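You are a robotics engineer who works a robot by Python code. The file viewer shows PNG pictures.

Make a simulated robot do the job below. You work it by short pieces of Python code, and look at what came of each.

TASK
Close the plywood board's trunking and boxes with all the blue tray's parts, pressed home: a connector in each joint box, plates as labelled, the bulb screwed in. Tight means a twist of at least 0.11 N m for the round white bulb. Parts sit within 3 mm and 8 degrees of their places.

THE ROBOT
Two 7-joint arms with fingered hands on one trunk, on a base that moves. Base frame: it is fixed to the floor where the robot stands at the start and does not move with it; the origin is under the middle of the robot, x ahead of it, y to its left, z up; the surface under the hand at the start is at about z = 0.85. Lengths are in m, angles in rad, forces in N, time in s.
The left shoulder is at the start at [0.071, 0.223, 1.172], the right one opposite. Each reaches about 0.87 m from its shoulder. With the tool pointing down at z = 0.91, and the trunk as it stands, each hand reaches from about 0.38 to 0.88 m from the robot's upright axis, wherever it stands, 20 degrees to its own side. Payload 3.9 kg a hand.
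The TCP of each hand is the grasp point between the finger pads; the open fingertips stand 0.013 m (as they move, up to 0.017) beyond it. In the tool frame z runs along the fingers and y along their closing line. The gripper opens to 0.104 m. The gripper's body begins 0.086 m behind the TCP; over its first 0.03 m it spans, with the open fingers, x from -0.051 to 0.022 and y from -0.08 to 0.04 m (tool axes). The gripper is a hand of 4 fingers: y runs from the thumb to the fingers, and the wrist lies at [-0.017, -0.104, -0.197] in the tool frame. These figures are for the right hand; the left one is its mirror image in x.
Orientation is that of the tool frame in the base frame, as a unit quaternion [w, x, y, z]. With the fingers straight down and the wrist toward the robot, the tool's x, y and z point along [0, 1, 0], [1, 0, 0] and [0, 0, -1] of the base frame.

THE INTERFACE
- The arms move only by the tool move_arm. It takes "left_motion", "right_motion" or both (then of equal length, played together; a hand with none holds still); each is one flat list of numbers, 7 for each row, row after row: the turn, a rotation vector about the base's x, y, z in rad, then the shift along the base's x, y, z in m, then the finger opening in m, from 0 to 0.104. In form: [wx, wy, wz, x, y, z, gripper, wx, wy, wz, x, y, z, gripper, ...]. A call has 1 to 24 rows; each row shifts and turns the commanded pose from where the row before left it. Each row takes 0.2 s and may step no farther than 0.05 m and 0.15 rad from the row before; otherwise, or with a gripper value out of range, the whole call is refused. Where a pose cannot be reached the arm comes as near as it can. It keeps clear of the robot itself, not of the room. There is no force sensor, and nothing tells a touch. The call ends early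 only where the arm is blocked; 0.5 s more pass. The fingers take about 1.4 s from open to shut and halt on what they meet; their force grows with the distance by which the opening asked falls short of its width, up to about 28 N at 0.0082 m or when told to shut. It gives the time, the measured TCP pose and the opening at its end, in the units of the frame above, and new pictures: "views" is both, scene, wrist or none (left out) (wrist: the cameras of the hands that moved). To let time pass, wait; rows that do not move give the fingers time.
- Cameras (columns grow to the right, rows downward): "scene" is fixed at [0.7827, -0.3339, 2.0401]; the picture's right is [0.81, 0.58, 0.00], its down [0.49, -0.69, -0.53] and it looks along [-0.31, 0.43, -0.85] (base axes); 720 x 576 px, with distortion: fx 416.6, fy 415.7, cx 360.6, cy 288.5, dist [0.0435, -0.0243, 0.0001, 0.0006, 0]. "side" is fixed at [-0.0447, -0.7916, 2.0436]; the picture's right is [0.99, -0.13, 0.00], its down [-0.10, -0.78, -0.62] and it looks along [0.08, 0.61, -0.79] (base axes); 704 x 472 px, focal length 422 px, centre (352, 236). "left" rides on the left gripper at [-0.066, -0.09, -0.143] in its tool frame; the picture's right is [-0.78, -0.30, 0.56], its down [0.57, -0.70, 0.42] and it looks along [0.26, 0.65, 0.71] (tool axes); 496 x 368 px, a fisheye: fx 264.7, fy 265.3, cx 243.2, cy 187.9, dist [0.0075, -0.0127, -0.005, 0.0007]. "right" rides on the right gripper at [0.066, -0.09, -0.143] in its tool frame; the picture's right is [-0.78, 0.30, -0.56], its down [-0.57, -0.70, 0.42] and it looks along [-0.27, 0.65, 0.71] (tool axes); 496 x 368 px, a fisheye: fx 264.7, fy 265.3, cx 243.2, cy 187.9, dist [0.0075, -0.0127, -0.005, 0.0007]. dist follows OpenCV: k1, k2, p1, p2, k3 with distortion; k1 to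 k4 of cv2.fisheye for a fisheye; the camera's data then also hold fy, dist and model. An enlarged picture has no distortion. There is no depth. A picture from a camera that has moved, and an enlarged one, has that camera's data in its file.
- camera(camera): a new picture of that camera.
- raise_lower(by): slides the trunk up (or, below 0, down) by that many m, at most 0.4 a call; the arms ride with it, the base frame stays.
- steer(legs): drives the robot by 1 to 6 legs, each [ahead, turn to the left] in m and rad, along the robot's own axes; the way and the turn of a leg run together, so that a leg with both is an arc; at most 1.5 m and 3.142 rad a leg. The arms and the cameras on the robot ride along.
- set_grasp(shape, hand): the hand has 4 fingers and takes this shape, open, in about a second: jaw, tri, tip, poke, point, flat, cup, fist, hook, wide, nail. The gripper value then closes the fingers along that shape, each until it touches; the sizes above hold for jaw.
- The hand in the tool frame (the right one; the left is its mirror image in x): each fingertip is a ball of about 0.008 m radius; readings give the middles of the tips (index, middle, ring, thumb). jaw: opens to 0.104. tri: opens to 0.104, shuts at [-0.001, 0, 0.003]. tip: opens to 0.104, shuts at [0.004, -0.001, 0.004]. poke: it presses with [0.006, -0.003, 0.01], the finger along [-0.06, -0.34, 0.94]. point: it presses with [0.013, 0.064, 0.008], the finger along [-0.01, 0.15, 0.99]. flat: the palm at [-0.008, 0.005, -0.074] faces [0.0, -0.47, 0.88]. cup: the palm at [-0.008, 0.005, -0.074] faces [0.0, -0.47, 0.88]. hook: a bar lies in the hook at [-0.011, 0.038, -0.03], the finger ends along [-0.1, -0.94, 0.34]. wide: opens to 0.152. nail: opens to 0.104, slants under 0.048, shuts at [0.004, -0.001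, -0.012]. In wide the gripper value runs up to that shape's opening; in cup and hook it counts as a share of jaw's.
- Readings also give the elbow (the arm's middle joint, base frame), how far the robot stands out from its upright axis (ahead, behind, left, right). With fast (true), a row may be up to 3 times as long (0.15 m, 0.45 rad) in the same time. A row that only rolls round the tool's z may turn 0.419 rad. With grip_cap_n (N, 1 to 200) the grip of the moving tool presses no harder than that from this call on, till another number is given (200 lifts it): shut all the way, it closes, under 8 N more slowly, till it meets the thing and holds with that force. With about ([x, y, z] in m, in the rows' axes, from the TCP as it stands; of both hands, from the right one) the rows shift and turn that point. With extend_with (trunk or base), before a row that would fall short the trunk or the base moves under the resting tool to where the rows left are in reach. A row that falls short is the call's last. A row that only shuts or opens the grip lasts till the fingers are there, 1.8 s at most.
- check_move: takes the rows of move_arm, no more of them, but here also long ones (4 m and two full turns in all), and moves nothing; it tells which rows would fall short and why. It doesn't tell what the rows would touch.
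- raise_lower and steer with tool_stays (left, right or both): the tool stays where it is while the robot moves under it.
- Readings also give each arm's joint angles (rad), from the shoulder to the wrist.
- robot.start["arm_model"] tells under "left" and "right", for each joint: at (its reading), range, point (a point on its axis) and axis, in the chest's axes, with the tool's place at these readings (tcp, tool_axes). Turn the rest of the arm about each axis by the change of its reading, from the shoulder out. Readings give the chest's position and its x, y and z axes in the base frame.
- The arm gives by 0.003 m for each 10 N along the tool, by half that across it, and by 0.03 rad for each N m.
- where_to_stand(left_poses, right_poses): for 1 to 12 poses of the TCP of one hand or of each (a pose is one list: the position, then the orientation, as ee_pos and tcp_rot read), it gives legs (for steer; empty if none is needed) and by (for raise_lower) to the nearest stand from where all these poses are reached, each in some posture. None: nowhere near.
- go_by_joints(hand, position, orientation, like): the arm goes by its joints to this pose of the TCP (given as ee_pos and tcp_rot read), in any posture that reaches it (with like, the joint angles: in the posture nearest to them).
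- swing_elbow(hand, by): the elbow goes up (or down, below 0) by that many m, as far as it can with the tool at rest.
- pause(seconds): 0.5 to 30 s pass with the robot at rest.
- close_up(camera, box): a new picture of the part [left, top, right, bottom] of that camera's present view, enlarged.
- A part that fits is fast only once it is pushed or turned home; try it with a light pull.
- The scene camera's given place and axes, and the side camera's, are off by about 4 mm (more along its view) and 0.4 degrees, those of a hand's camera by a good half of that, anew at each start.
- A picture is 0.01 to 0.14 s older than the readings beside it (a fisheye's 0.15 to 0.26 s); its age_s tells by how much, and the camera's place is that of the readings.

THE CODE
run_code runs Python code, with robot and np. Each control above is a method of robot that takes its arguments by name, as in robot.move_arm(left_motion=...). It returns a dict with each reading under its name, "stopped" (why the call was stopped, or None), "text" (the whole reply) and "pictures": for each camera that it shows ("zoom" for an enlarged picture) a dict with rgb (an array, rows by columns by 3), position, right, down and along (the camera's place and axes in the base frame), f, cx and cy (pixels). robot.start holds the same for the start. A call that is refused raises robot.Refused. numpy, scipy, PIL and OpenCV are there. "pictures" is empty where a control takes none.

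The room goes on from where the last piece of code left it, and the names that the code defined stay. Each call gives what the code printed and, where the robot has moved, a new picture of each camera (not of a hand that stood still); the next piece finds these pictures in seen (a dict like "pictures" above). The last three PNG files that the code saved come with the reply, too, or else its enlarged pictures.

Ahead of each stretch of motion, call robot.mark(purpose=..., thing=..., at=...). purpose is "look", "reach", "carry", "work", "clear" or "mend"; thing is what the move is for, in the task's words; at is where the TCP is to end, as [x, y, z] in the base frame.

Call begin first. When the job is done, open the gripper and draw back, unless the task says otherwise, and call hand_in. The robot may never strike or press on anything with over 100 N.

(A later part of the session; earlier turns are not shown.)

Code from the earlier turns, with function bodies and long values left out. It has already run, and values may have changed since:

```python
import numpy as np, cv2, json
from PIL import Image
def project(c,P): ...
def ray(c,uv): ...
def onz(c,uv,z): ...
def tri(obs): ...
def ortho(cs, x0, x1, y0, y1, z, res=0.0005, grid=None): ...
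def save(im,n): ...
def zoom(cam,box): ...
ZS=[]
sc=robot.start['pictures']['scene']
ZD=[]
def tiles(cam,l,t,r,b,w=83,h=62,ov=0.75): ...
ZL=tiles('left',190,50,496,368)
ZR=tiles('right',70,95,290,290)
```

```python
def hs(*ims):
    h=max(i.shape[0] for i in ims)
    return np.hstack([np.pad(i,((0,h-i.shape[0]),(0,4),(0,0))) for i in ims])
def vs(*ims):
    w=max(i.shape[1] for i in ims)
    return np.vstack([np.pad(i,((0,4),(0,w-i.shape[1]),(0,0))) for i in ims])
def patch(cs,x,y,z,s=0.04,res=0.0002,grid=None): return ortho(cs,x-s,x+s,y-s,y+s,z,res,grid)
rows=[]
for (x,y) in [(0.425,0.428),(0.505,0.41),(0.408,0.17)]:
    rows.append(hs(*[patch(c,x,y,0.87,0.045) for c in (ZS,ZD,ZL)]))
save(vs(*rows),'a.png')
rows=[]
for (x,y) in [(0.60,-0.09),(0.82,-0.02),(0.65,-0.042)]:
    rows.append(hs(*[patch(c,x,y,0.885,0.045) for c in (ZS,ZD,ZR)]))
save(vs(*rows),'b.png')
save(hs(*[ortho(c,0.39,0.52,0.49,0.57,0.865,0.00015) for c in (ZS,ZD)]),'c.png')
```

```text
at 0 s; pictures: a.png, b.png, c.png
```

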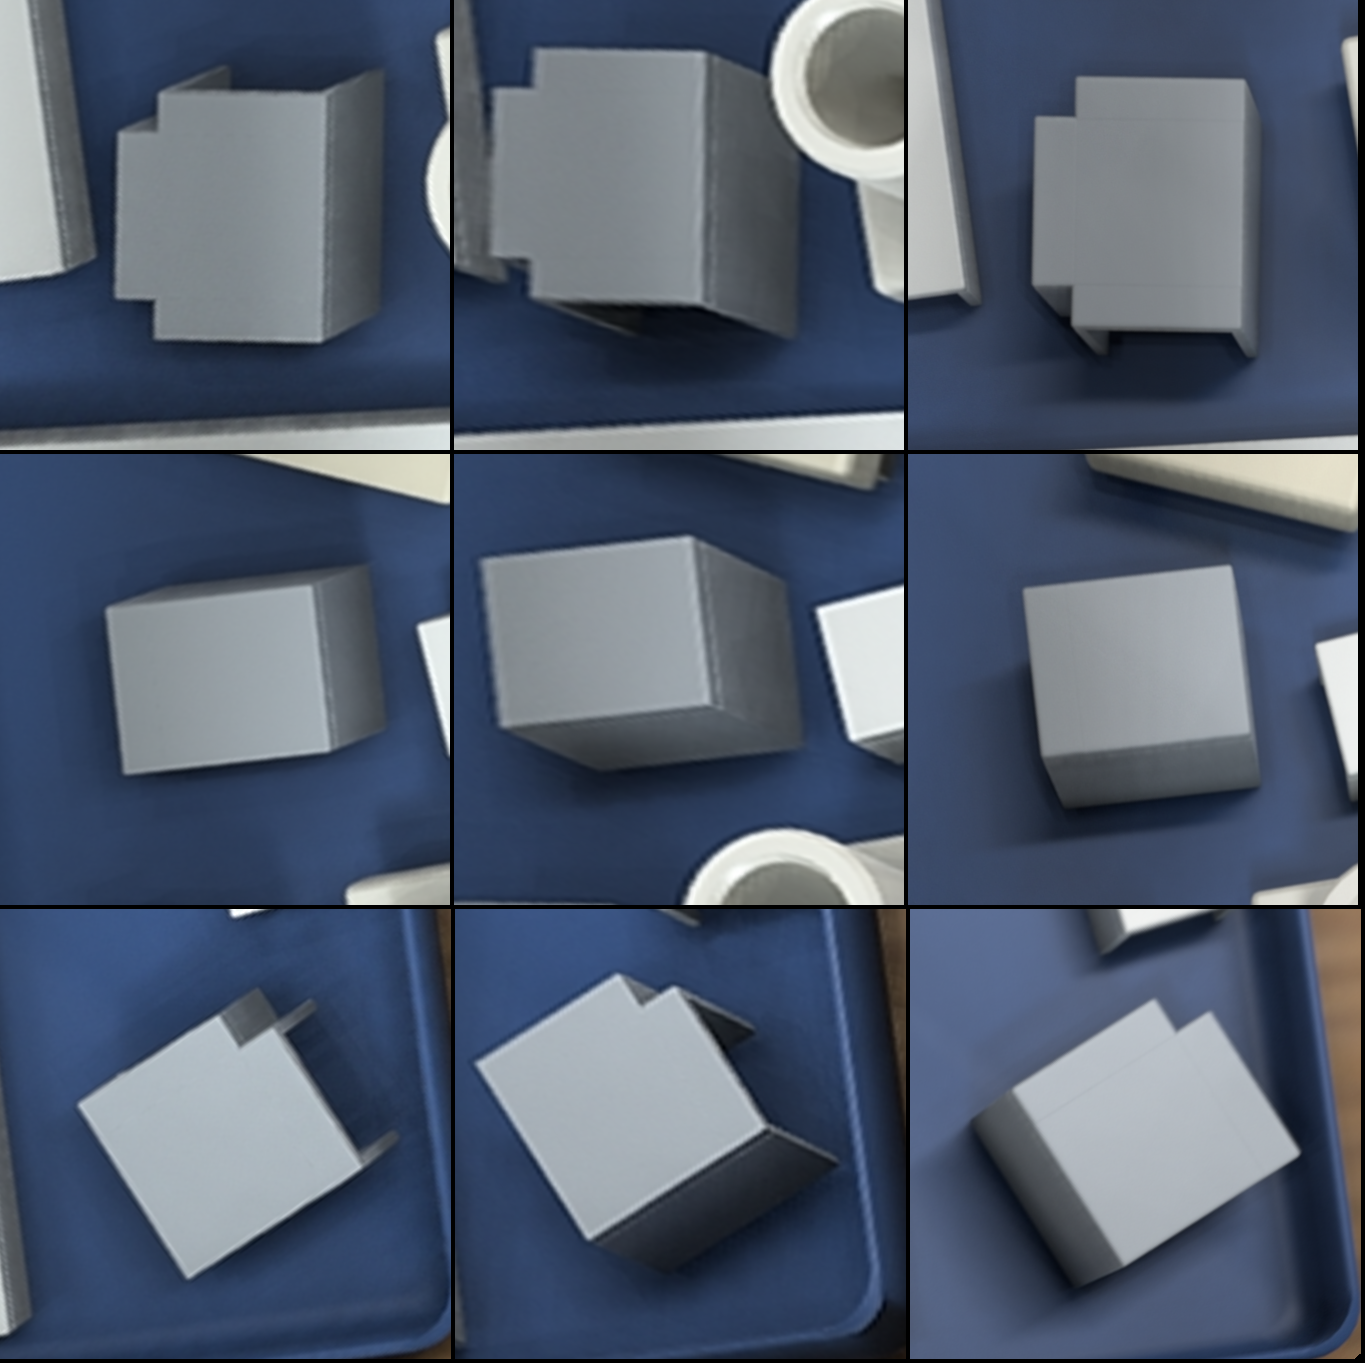

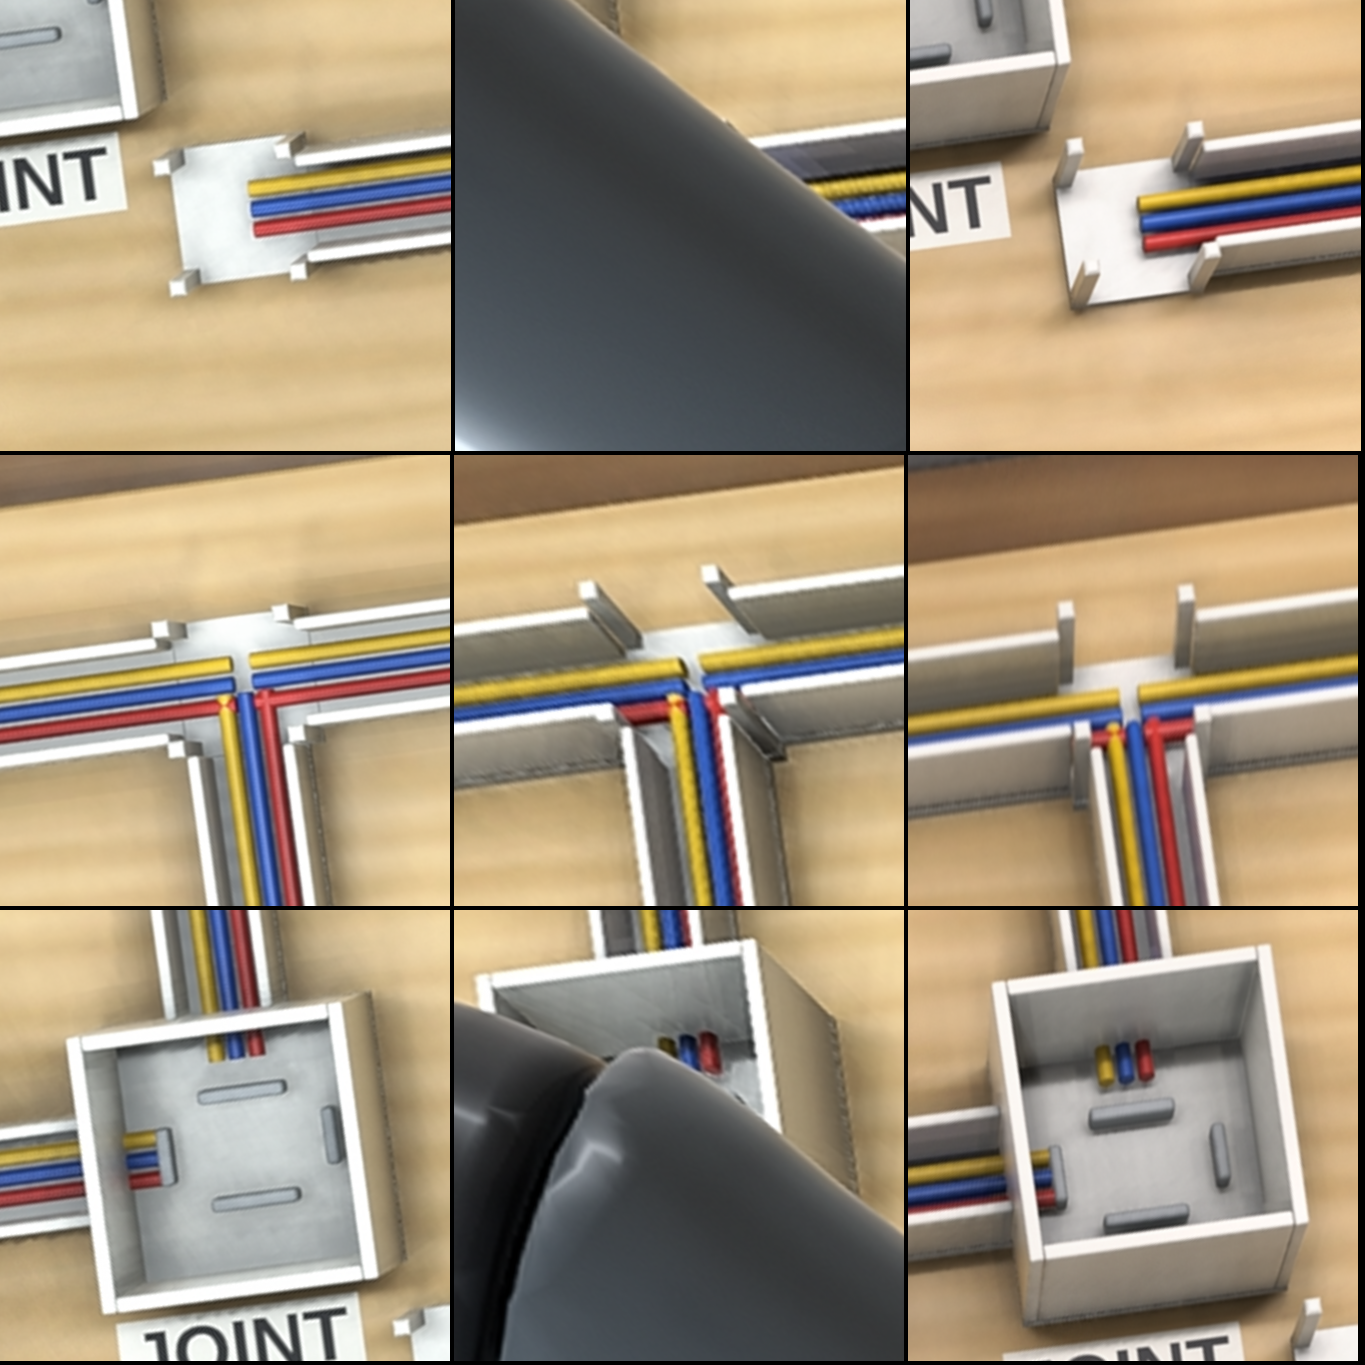

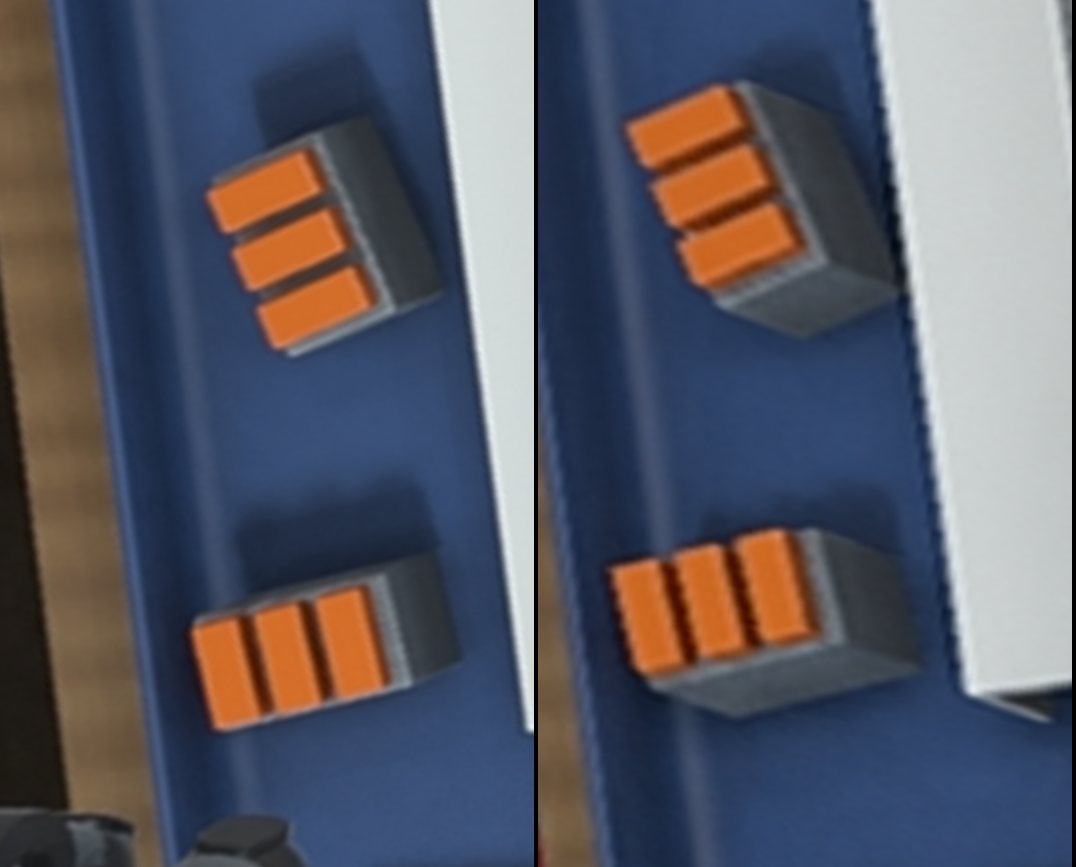

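```python
from scipy.spatial.transform import Rotation as Rot
from scipy.optimize import least_squares
def opx(x1,y1,z,res):
    return lambda c,r: np.array([x1-r*res,y1-c*res,z])
def tri_pts(L):
    A=np.zeros((3,3)); b=np.zeros(3); D=[]
    for C,P in L:
        d=P-C; d/=np.linalg.norm(d); M=np.eye(3)-np.outer(d,d); A+=M; b+=M@C; D.append((C,d))
    X=np.linalg.solve(A,b)
    return X,[round(1000*np.linalg.norm(np.cross(X-C,d)),1) for C,d in D]
CS,CD,CL,CR=ZS[0]['position'],ZD[0]['position'],ZL[0]['position'],ZR[0]['position']
f=opx(0.94,0.18,0.875,0.0005)
for n,s,d,r in [('lamp',(678,450),(656,411),(699,409)),('lamp',(803,546),(782,506),(827,506)),('boardc',(167,840),(158,842),(167,840)),('label',(717,571),(716,563),(712,564)),
   ('post',(369,219),(351,190),(374,191)),('supply',(89,225),(55,174),(93,171))]:
    print(n,[ (X.round(4),e) for X,e in [tri_pts([(CS,f(*s)),(CD,f(*d)),(CR,f(*r))]),tri_pts([(CS,f(*s)),(CR,f(*r))])]])
f=opx(0.82,0.62,0.86,0.0005)
for n,s,d,l in [('lidA',(563,870),(531,854),(567,865)),('lidC',(716,654),(690,635),(725,645)),('jl',(389,537),(355,509),(397,519)),('cap',(360,607),(320,573),(372,581)),('sock',(583,462),(552,434),(595,446))]:
    print(n,[ (X.round(4),e) for X,e in [tri_pts([(CS,f(*s)),(CD,f(*d)),(CL,f(*l))]),tri_pts([(CS,f(*s)),(CL,f(*l))])]])

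AM=robot.start['arm_model']
def rodr(a,t):
    K=np.array([[0,-a[2],a[1]],[a[2],0,-a[0]],[-a[1],a[0],0]]); return np.eye(3)+np.sin(t)*K+(1-np.cos(t))*K@K
ARM={h:dict(at=np.array(AM[h]['at']),rg=np.array(AM[h]['range']),pt=np.array(AM[h]['point']),ax=np.array([np.array(a)/np.linalg.norm(a) for a in AM[h]['axis']]),tcp=np.array(AM[h]['tcp']),R=np.array(AM[h]['tool_axes']).T) for h in ('left','right')}
def fk(h,q,full=False):
    A=ARM[h]; R=np.eye(3); t=np.zeros(3); pts=[]; axs=[]
    for i in range(7):
        pts.append(R@A['pt'][i]+t); axs.append(R@A['ax'][i])
        Ri=rodr(A['ax'][i],q[i]-A['at'][i]); t=t+R@(A['pt'][i]-Ri@A['pt'][i]); R=R@Ri
    p=R@A['tcp']+t; Rt=R@A['R']
    return (p,Rt,np.array(pts),np.array(axs)) if full else (p,Rt)
def ik(h,p,R,q0,iters=60,margin=0.03):
    A=ARM[h]; q=np.array(q0,float); lo=A['rg'][:,0]+margin; hi=A['rg'][:,1]-margin
    for it in range(iters):
        pc,Rc,pts,axs=fk(h,q,True)
        e=np.r_[p-pc,0.3*Rot.from_matrix(R@Rc.T).as_rotvec()]
        if np.linalg.norm(e)<3e-4: return q,True
        J=np.vstack([np.cross(axs,pc-pts).T,0.3*axs.T])
        free=np.ones(7,bool)
        for _ in range(3):
            Jf=J*free
            dq=Jf.T@np.linalg.solve(Jf@Jf.T+1e-4*np.eye(6),e)
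            bad=((q<=lo+1e-6)&(dq<0))|((q>=hi-1e-6)&(dq>0))
            if not bad.any(): break
            free&=~bad
        m=np.abs(dq).max()
        if m>0.4: dq*=0.4/m
        q=np.clip(q+dq,lo,hi)
    return q,False
R0=np.array([[0,1,0],[1,0,0],[0,0,-1.]]).T
def Rz(a): return rodr(np.array([0,0,1.]),a)
def Ryaw(deg): return Rz(np.radians(deg))@R0
print(fk('left',ARM['left']['at']))
```

```text
lamp [(array([ 0.7173, -0.1615,  0.8991]), [np.float64(1.4), np.float64(1.0), np.float64(1.2)]), (array([ 0.717 , -0.1615,  0.8982]), [np.float64(1.2), np.float64(1.2)])]
lamp [(array([ 0.6709, -0.2226,  0.8989]), [np.float64(1.9), np.float64(1.1), np.float64(1.7)]), (array([ 0.6704, -0.2224,  0.8984]), [np.float64(1.7), np.float64(1.7)])]
boardc [(array([0.5191, 0.097 , 0.877 ]), [np.float64(1.7), np.float64(2.5), np.float64(0.9)]), (array([0.52  , 0.0965, 0.875 ]), [np.float64(0.0), np.float64(0.0)])]
label [(array([ 0.6566, -0.1777,  0.876 ]), [np.float64(2.3), np.float64(1.5), np.float64(2.2)]), (array([ 0.6559, -0.177 ,  0.8764]), [np.float64(2.1), np.float64(2.1)])]
post [(array([ 0.8304, -0.0076,  0.8909]), [np.float64(1.4), np.float64(2.1), np.float64(1.7)]), (array([ 0.8302, -0.0075,  0.8886]), [np.float64(0.9), np.float64(0.9)])]
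supply [(array([0.8263, 0.1249, 0.9055]), [np.float64(1.5), np.float64(3.0), np.float64(2.3)]), (array([0.8265, 0.1252, 0.9018]), [np.float64(0.4), np.float64(0.4)])]
lidA [(array([0.3867, 0.3364, 0.8725]), [np.float64(4.7), np.float64(4.4), np.float64(2.3)]), (array([0.3864, 0.3365, 0.8638]), [np.float64(0.2), np.float64(0.2)])]
lidC [(array([0.4944, 0.2599, 0.8709]), [np.float64(3.2), np.float64(4.2), np.float64(2.9)]), (array([0.4943, 0.2591, 0.8656]), [np.float64(0.1), np.float64(0.1)])]
jl [(array([0.5533, 0.4191, 0.8755]), [np.float64(3.1), np.float64(5.5), np.float64(3.8)]), (array([0.5533, 0.4194, 0.8693]), [np.float64(0.0), np.float64(0.0)])]
cap [(array([0.5195, 0.4297, 0.8814]), [np.float64(3.5), np.float64(5.5), np.float64(3.8)]), (array([0.5197, 0.4303, 0.8745]), [np.float64(0.1), np.float64(0.1)])]
sock [(array([0.5905, 0.3238, 0.8739]), [np.float64(2.8), np.float64(5.7), np.float64(4.3)]), (array([0.5902, 0.3234, 0.8682]), [np.float64(0.5), np.float64(0.5)])]
(array([ 0.3933,  0.4127, -0.1196]), array([[ 1.e-04,  1.e+00,  0.e+00],
       [ 1.e+00, -1.e-04,  0.e+00],
       [ 0.e+00,  0.e+00, -1.e+00]]))
at 0 s; pictures: none, as the robot has not moved
```

```python
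rng=np.random.default_rng(0)
CH=np.array(robot.start['chest position'])
def reach(h,p,yaw,ch=CH,n=6,q0=None):
    A=ARM[h]
    for k in range(n):
        qq=(A['at'] if q0 is None else q0) if k==0 else rng.uniform(A['rg'][:,0],A['rg'][:,1])
        q,ok=ik(h,np.array(p)-ch,Ryaw(yaw),qq,40)
        if ok: return q
    return None
import time; t0=time.time()
pts={'conn':(0.45,0.52,0.87),'trayN':(0.40,0.2,0.87),'trayF':(0.70,0.45,0.87),'sw':(0.63,0.05,0.9),'J1':(0.65,-0.04,0.9),'tee':(0.82,-0.02,0.9),'J2':(0.84,-0.17,0.9),'elb':(0.855,-0.27,0.9),'lamp':(0.69,-0.19,0.95),'sock':(0.63,-0.3,0.9)}
ys=list(range(-180,180,15))
print(' '*14,''.join('%5d'%y for y in ys))
for h in ('left','right'):
    for n,p in pts.items():
        print('%6s %7s'%(h,n),''.join('%5s'%('X' if reach(h,p,y,n=4) is not None else '.') for y in ys))
print(time.time()-t0)
```

```text
-180 -165 -150 -135 -120 -105  -90  -75  -60  -45  -30  -15    0   15   30   45   60   75   90  105  120  135  150  165
  left    conn     X    X    X    X    X    X    X    X    X    X    X    X    X    X    X    X    X    X    X    X    X    X    X    X
  left   trayN     X    X    X    X    X    X    X    X    X    X    X    X    X    X    X    X    X    X    X    .    .    .    X    X
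  left   trayF     .    .    .    .    .    .    .    .    .    .    X    X    X    X    X    X    X    X    X    .    .    .    .    .
  left      sw     .    .    .    X    X    X    X    X    X    X    X    X    X    X    X    X    X    X    X    .    X    .    .    .
  left      J1     .    .    .    .    .    X    X    X    X    X    X    X    X    X    X    X    X    X    .    .    .    .    .    .
  left     tee     .    .    .    .    .    .    .    .    .    .    .    .    .    .    .    .    .    .    .    .    .    .    .    .
  left      J2     .    .    .    .    .    .    .    .    .    .    .    .    .    .    .    .    .    .    .    .    .    .    .    .
  left     elb     .    .    .    .    .    .    .    .    .    .    .    .    .    .    .    .    .    .    .    .    .    .    .    .
  left    lamp     .    .    .    .    .    .    .    .    X    X    X    X    X    .    .    .    .    .    .    .    .    .    .    .
  left    sock     .    .    .    .    .    .    .    .    .    .    .    .    .    .    .    .    .    .    .    .    .    .    .    .
 right    conn     .    .    .    .    .    .    .    .    .    .    .    .    .    .    .    .    .    .    .    .    .    .    .    .
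 right   trayN     X    X    .    .    .    .    X    X    X    X    X    X    X    X    X    X    X    X    X    X    X    X    X    X
 right   trayF     .    .    .    .    .    .    .    .    .    .    .    .    .    .    .    .    .    .    .    .    .    .    .    .
 right      sw     .    .    .    .    .    .    .    X    X    X    X    X    X    X    X    X    X    X    X    X    .    .    .    .
 right      J1     .    .    .    .    .    X    X    X    X    X    X    X    X    X    X    X    X    X    X    X    X    .    .    .
 right     tee     .    .    .    .    .    .    .    .    .    .    .    .    .    .    .    .    .    .    .    .    .    .    .    .
 right      J2     .    .    .    .    .    .    .    .    .    .    .    .    .    .    .    .    .    .    .    .    .    .    .    .
 right     elb     .    .    .    .    .    .    .    .    .    .    .    .    .    .    .    .    .    .    .    .    .    .    .    .
 right    lamp     .    .    .    .    .    X    X    X    X    X    X    X    X    X    X    X    X    X    X    .    .    .    .    .
 right    sock     .    .    X    X    X    X    X    X    X    X    X    X    X    X    X    X    .    X    .    X    .    .    .    .
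47.32629418373108
at 0 s; pictures: none, as the robot has not moved
```

```python
a=zoom('side',[260,230,520,420]); b=zoom('scene',[150,220,400,440])
save(a['rgb'],'a.png'); save(b['rgb'],'b.png')
sd=robot.start['pictures']['side']
save(hs(ortho([sd,a],-0.5,0.9,-0.7,0.9,0.2,0.002,0.1),ortho([sc,b],-0.5,0.9,-0.7,0.9,0.2,0.002,0.1)),'c.png')
def quat(R):
    x,y,z,w=Rot.from_matrix(R).as_quat(); return [w,x,y,z]
def pose(p,yaw): return [float(v) for v in list(p)+quat(Ryaw(yaw))]
r=robot.where_to_stand(left_poses=[pose((0.855,-0.27,0.9),-20),pose((0.82,-0.02,0.9),8),pose((0.7,0.46,0.9),20),pose((0.42,0.52,0.87),20)])
print(r['text'])
```

```text
legs: [[0.075, 0.0], [0.0, -1.047]]
by: 0.0
at 0 s; pictures: scene, side, a.png, b.png, c.png
```

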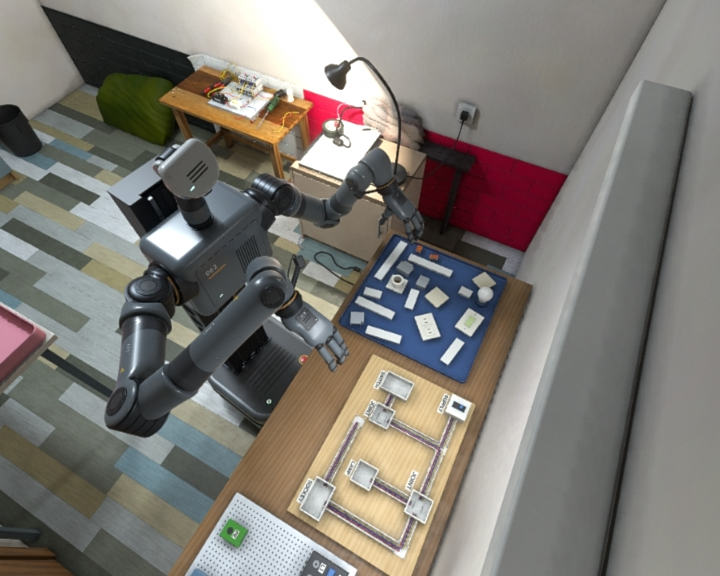

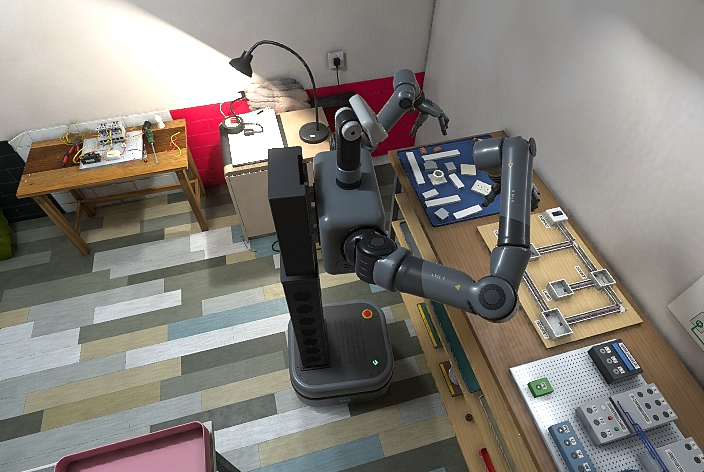

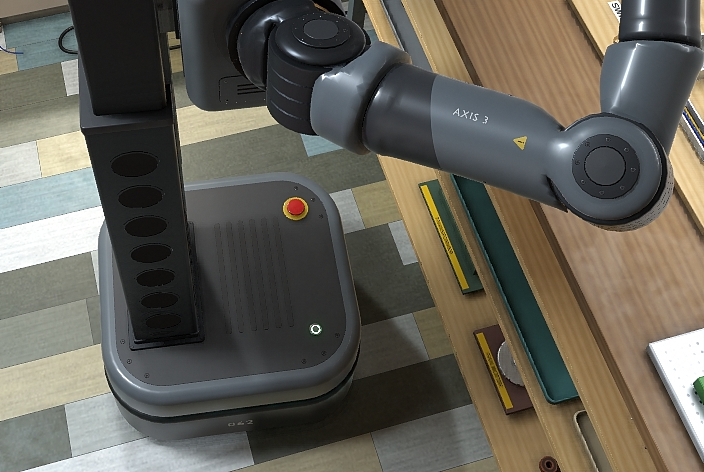

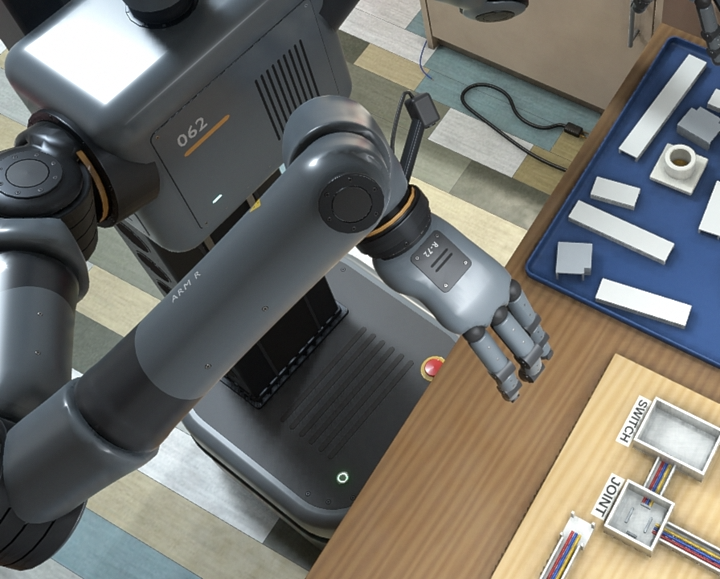

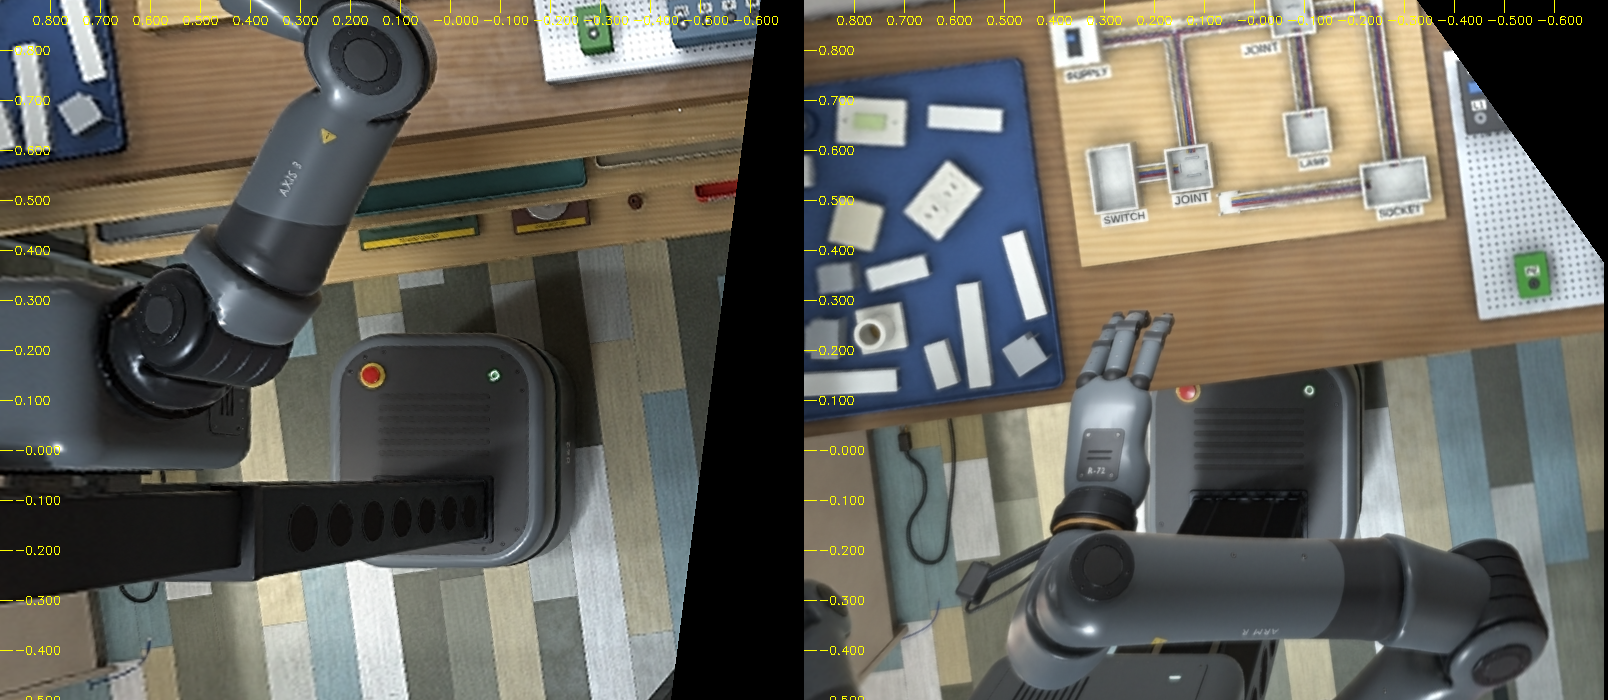

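```python
def bskew(a):
    return np.array([[0,-a[2],a[1]],[a[2],0,-a[0]],[-a[1],a[0],0]])
def bfk(h,Q):
    A=ARM[h]; N=len(Q); R=np.tile(np.eye(3),(N,1,1)); t=np.zeros((N,3)); pts=[]; axs=[]
    for i in range(7):
        pts.append(R@A['pt'][i]+t); axs.append(R@A['ax'][i])
        K=bskew(A['ax'][i]); d=(Q[:,i]-A['at'][i])[:,None,None]
        Ri=np.eye(3)+np.sin(d)*K+(1-np.cos(d))*(K@K)
        t=t+np.einsum('nij,nj->ni',R,A['pt'][i]-Ri@A['pt'][i]); R=R@Ri
    return R@A['tcp']+t,R@A['R'],np.stack(pts,1),np.stack(axs,1)
def bik(h,P,RR,Q,iters=40,margin=0.05):
    A=ARM[h]; lo=A['rg'][:,0]+margin; hi=A['rg'][:,1]-margin; Q=np.clip(Q.copy(),lo,hi)
    for it in range(iters):
        pc,Rc,pts,axs=bfk(h,Q)
        e=np.c_[P-pc,0.3*Rot.from_matrix(RR@Rc.transpose(0,2,1)).as_rotvec()]
        J=np.concatenate([np.cross(axs,pc[:,None]-pts),0.3*axs],2).transpose(0,2,1)
        free=np.ones(Q.shape,bool)
        for _ in range(2):
            Jf=J*free[:,None,:]
            dq=np.einsum('nij,ni->nj',Jf,np.linalg.solve(Jf@Jf.transpose(0,2,1)+2e-4*np.eye(6),e[...,None])[...,0])
            free&=~(((Q<=lo+1e-6)&(dq<0))|((Q>=hi-1e-6)&(dq>0)))
        m=np.abs(dq).max(1,keepdims=True); dq*=np.minimum(1,0.4/np.maximum(m,1e-9))
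        Q=np.clip(Q+dq,lo,hi)
    pc,Rc,pts,axs=bfk(h,Q)
    e=np.c_[P-pc,0.3*Rot.from_matrix(RR@Rc.transpose(0,2,1)).as_rotvec()]
    return Q,np.linalg.norm(e,axis=1)<1e-3,pts
def yawmap(h,pts,stand,ys,ns=8,zc=1.1728):
    bx,by,hd=stand; Rb=Rz(np.radians(hd)); ch=np.array([bx,by,zc]); A=ARM[h]
    P=np.array([Rb.T@(np.array(p)-ch) for p in pts.values() for y in ys for k in range(ns)])
    RR=np.array([Rb.T@Ryaw(y) for p in pts.values() for y in ys for k in range(ns)])
    Q=rng.uniform(A['rg'][:,0],A['rg'][:,1],(len(P),7))
    Q,ok,pp=bik(h,P,RR,Q)
    ok&=(pp[:,3,2]+zc>1.0)
    ok=ok.reshape(len(pts),len(ys),ns).any(2)
    print(stand,h); print(' '*7,''.join('%5d'%y for y in ys))
    for n,o in zip(pts,ok): print('%7s'%n,''.join('%5s'%('X' if v else '.') for v in o))
pts={'conn':(0.42,0.52,0.87),'A':(0.37,0.43,0.87),'elbP':(0.405,0.17,0.87),'bulb':(0.70,0.46,0.93),'jl2':(0.67,0.53,0.87),'sw':(0.63,0.05,0.9),'J1':(0.65,-0.04,0.9),'tee':(0.82,-0.02,0.9),'J2':(0.84,-0.17,0.9),'elb':(0.855,-0.27,0.9),'Aseat':(0.75,-0.285,0.9),'lamp':(0.69,-0.19,0.96),'sock':(0.63,-0.3,0.9)}
t0=time.time()
for st in [(0.05,0,-45),(0.05,0,-60),(0.05,0,-75)]:
    yawmap('left',pts,st,ys)
print(time.time()-t0)
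```

```text
(0.05, 0, -45) left
         -180 -165 -150 -135 -120 -105  -90  -75  -60  -45  -30  -15    0   15   30   45   60   75   90  105  120  135  150  165
   conn     X    X    X    X    X    X    X    X    X    X    X    X    X    X    X    X    X    X    X    X    X    X    X    X
      A     X    X    X    X    X    X    X    X    X    X    X    X    X    X    X    X    .    X    X    X    X    X    X    X
   elbP     X    X    X    .    X    X    X    .    X    .    .    .    .    .    .    .    .    .    .    .    X    X    X    X
   bulb     X    .    .    .    .    .    .    X    X    X    X    X    X    X    X    X    X    X    X    X    X    X    X    X
    jl2     .    .    .    .    .    .    .    .    .    X    X    X    X    X    X    X    X    X    X    X    X    X    X    X
     sw     X    X    X    X    X    X    X    X    X    X    X    X    X    X    X    X    X    X    X    X    X    X    X    X
     J1     X    X    X    X    X    X    X    X    X    X    X    X    X    X    X    X    X    X    X    X    X    X    X    X
    tee     .    .    .    .    X    X    X    X    X    X    X    X    X    X    X    X    X    X    X    X    X    .    .    .
     J2     .    .    .    .    .    X    X    X    X    X    X    X    X    X    X    X    X    .    .    .    .    .    .    .
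    elb     .    .    .    .    .    .    .    X    X    X    X    X    X    X    X    .    .    .    .    .    .    .    .    .
  Aseat     .    .    .    .    X    X    X    X    X    X    X    X    X    X    X    X    X    .    .    .    .    .    .    .
   lamp     X    X    X    X    X    X    X    X    X    X    X    X    X    X    .    X    X    X    X    X    X    X    X    X
   sock     X    X    X    X    X    X    X    X    X    X    X    X    X    X    X    X    X    X    X    X    X    .    .    X
(0.05, 0, -60) left
         -180 -165 -150 -135 -120 -105  -90  -75  -60  -45  -30  -15    0   15   30   45   60   75   90  105  120  135  150  165
   conn     X    X    X    X    X    X    X    X    X    X    X    X    X    X    X    X    X    X    X    X    X    X    X    X
      A     X    X    X    X    X    X    X    X    X    X    X    X    X    X    X    X    X    X    X    X    X    X    X    X
   elbP     X    X    X    X    X    X    X    X    .    .    X    X    .    .    .    .    .    .    .    .    X    X    X    X
   bulb     .    .    .    .    .    .    .    .    X    X    X    X    X    X    X    X    X    X    X    X    X    X    X    X
    jl2     .    .    .    .    .    .    .    .    .    .    X    X    X    X    X    X    X    X    X    X    X    X    X    .
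     sw     X    X    X    X    X    X    X    X    X    X    X    .    X    X    X    X    X    X    X    X    X    X    X    X
     J1     X    X    X    X    X    X    X    X    X    X    X    X    X    X    X    X    X    X    X    X    X    X    X    X
    tee     .    .    X    X    X    X    X    X    X    X    X    X    X    X    X    X    X    X    X    X    X    X    X    .
     J2     .    .    .    .    X    X    X    X    X    X    X    X    X    X    X    X    X    X    X    .    .    .    .    .
    elb     .    .    .    .    .    .    X    X    X    X    X    X    X    X    X    X    X    .    .    .    .    .    .    .
  Aseat     .    .    X    X    X    X    X    X    X    X    X    X    X    .    X    X    X    X    X    X    .    .    .    .
   lamp     X    X    X    X    X    X    X    X    X    X    X    X    X    X    X    X    X    X    X    X    X    X    X    X
   sock     X    X    X    X    X    X    X    X    X    X    X    .    X    X    X    X    X    X    X    X    X    X    X    X
(0.05, 0, -75) left
         -180 -165 -150 -135 -120 -105  -90  -75  -60  -45  -30  -15    0   15   30   45   60   75   90  105  120  135  150  165
   conn     X    .    X    X    .    .    .    .    .    X    X    X    X    X    X    X    X    X    X    X    X    X    X    X
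      A     X    X    X    X    X    X    .    X    X    .    X    .    X    X    X    X    X    X    X    X    X    X    X    X
   elbP     X    X    X    X    .    X    X    X    .    .    X    X    X    X    .    .    .    .    .    X    X    X    X    X
   bulb     .    .    .    .    .    .    .    .    .    .    X    X    X    X    X    X    X    X    X    X    X    X    X    .
    jl2     .    .    .    .    .    .    .    .    .    .    .    .    X    X    X    X    X    X    X    X    X    X    .    .
     sw     X    X    X    X    X    .    X    X    .    X    X    X    X    .    X    .    X    X    X    X    X    X    X    X
     J1     X    X    X    X    X    X    X    X    X    X    X    X    X    X    X    X    X    X    X    X    X    X    X    X
    tee     .    .    X    X    X    X    X    X    X    X    X    X    X    X    X    X    X    X    X    X    X    X    X    X
     J2     .    .    .    .    X    X    X    X    X    X    X    X    X    X    X    X    X    X    X    X    .    .    .    .
    elb     .    .    .    .    .    X    X    X    X    X    X    X    X    X    X    X    X    X    .    .    .    .    .    .
  Aseat     X    X    .    X    X    X    X    X    X    X    X    X    X    X    X    X    X    X    X    X    X    X    .    .
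   lamp     X    X    X    X    X    X    X    X    X    X    X    X    X    X    X    X    X    X    X    X    X    X    X    X
   sock     X    X    X    X    X    X    X    X    X    X    X    X    X    X    X    X    X    X    X    X    X    X    X    X
4.3783934116363525
at 0 s; pictures: none, as the robot has not moved
```

```python
def sample(cs,P):
    if isinstance(cs,dict): cs=[cs]
    sh=P.shape[:-1]
    P2=P.reshape(-1,sh[-1],3)
    out=np.zeros(P2.shape,np.float32); W=np.zeros(P2.shape[:2],np.float32)
    for c in cs:
        h,w=c['rgb'].shape[:2]
        uv=project(c,P2).astype(np.float32)
        m=np.minimum(np.minimum(uv[...,0],w-1-uv[...,0]),np.minimum(uv[...,1],h-1-uv[...,1]))
        m=np.clip(m-2,0,30)*((P2-c['position'])@c['along']>0)
        if m.max()<=0: continue
        if 'model' in c: m=m*1e-3
        im=cv2.remap(c['rgb'].astype(np.float32),uv[...,0],uv[...,1],cv2.INTER_CUBIC)
        out+=im*m[...,None]; W+=m
    return (out/np.maximum(W,1e-6)[...,None]).reshape(sh+(3,)),W.reshape(sh)>0
def orthoF(cs,o,ang,u0,u1,v0,v1,z,res=0.0004,grid=0.02):
    us=np.arange(u1,u0,-res); vv=np.arange(v1,v0,-res); U,V=np.meshgrid(us,vv,indexing='ij')
    ca,sa=np.cos(ang),np.sin(ang)
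    P=np.stack([o[0]+ca*U-sa*V,o[1]+sa*U+ca*V,np.full_like(U,z)],-1)
    out=np.ascontiguousarray(sample(cs,P)[0].clip(0,255).astype(np.uint8))
    if grid:
        for gx in np.arange(np.ceil(u0/grid)*grid,u1,grid):
            r=int(round((u1-gx)/res)); cv2.line(out,(0,r),(10,r),(255,0,0),1); cv2.putText(out,'%d'%round(gx*1000),(12,r+4),0,0.4,(255,0,0),1)
        for gy in np.arange(np.ceil(v0/grid)*grid,v1,grid):
            q=int(round((v1-gy)/res)); cv2.line(out,(q,0),(q,10),(255,0,0),1); cv2.putText(out,'%d'%round(gy*1000),(q-14,22),0,0.4,(255,0,0),1)
    return out
save(orthoF(ZS,(0.82,-0.021),np.radians(7.7),-0.30,0.08,-0.34,0.18,0.90),'a.png')
save(orthoF(ZR,(0.82,-0.021),np.radians(7.7),-0.30,0.08,-0.34,0.18,0.90),'b.png')
```

```text
at 0 s; pictures: a.png, b.png
```

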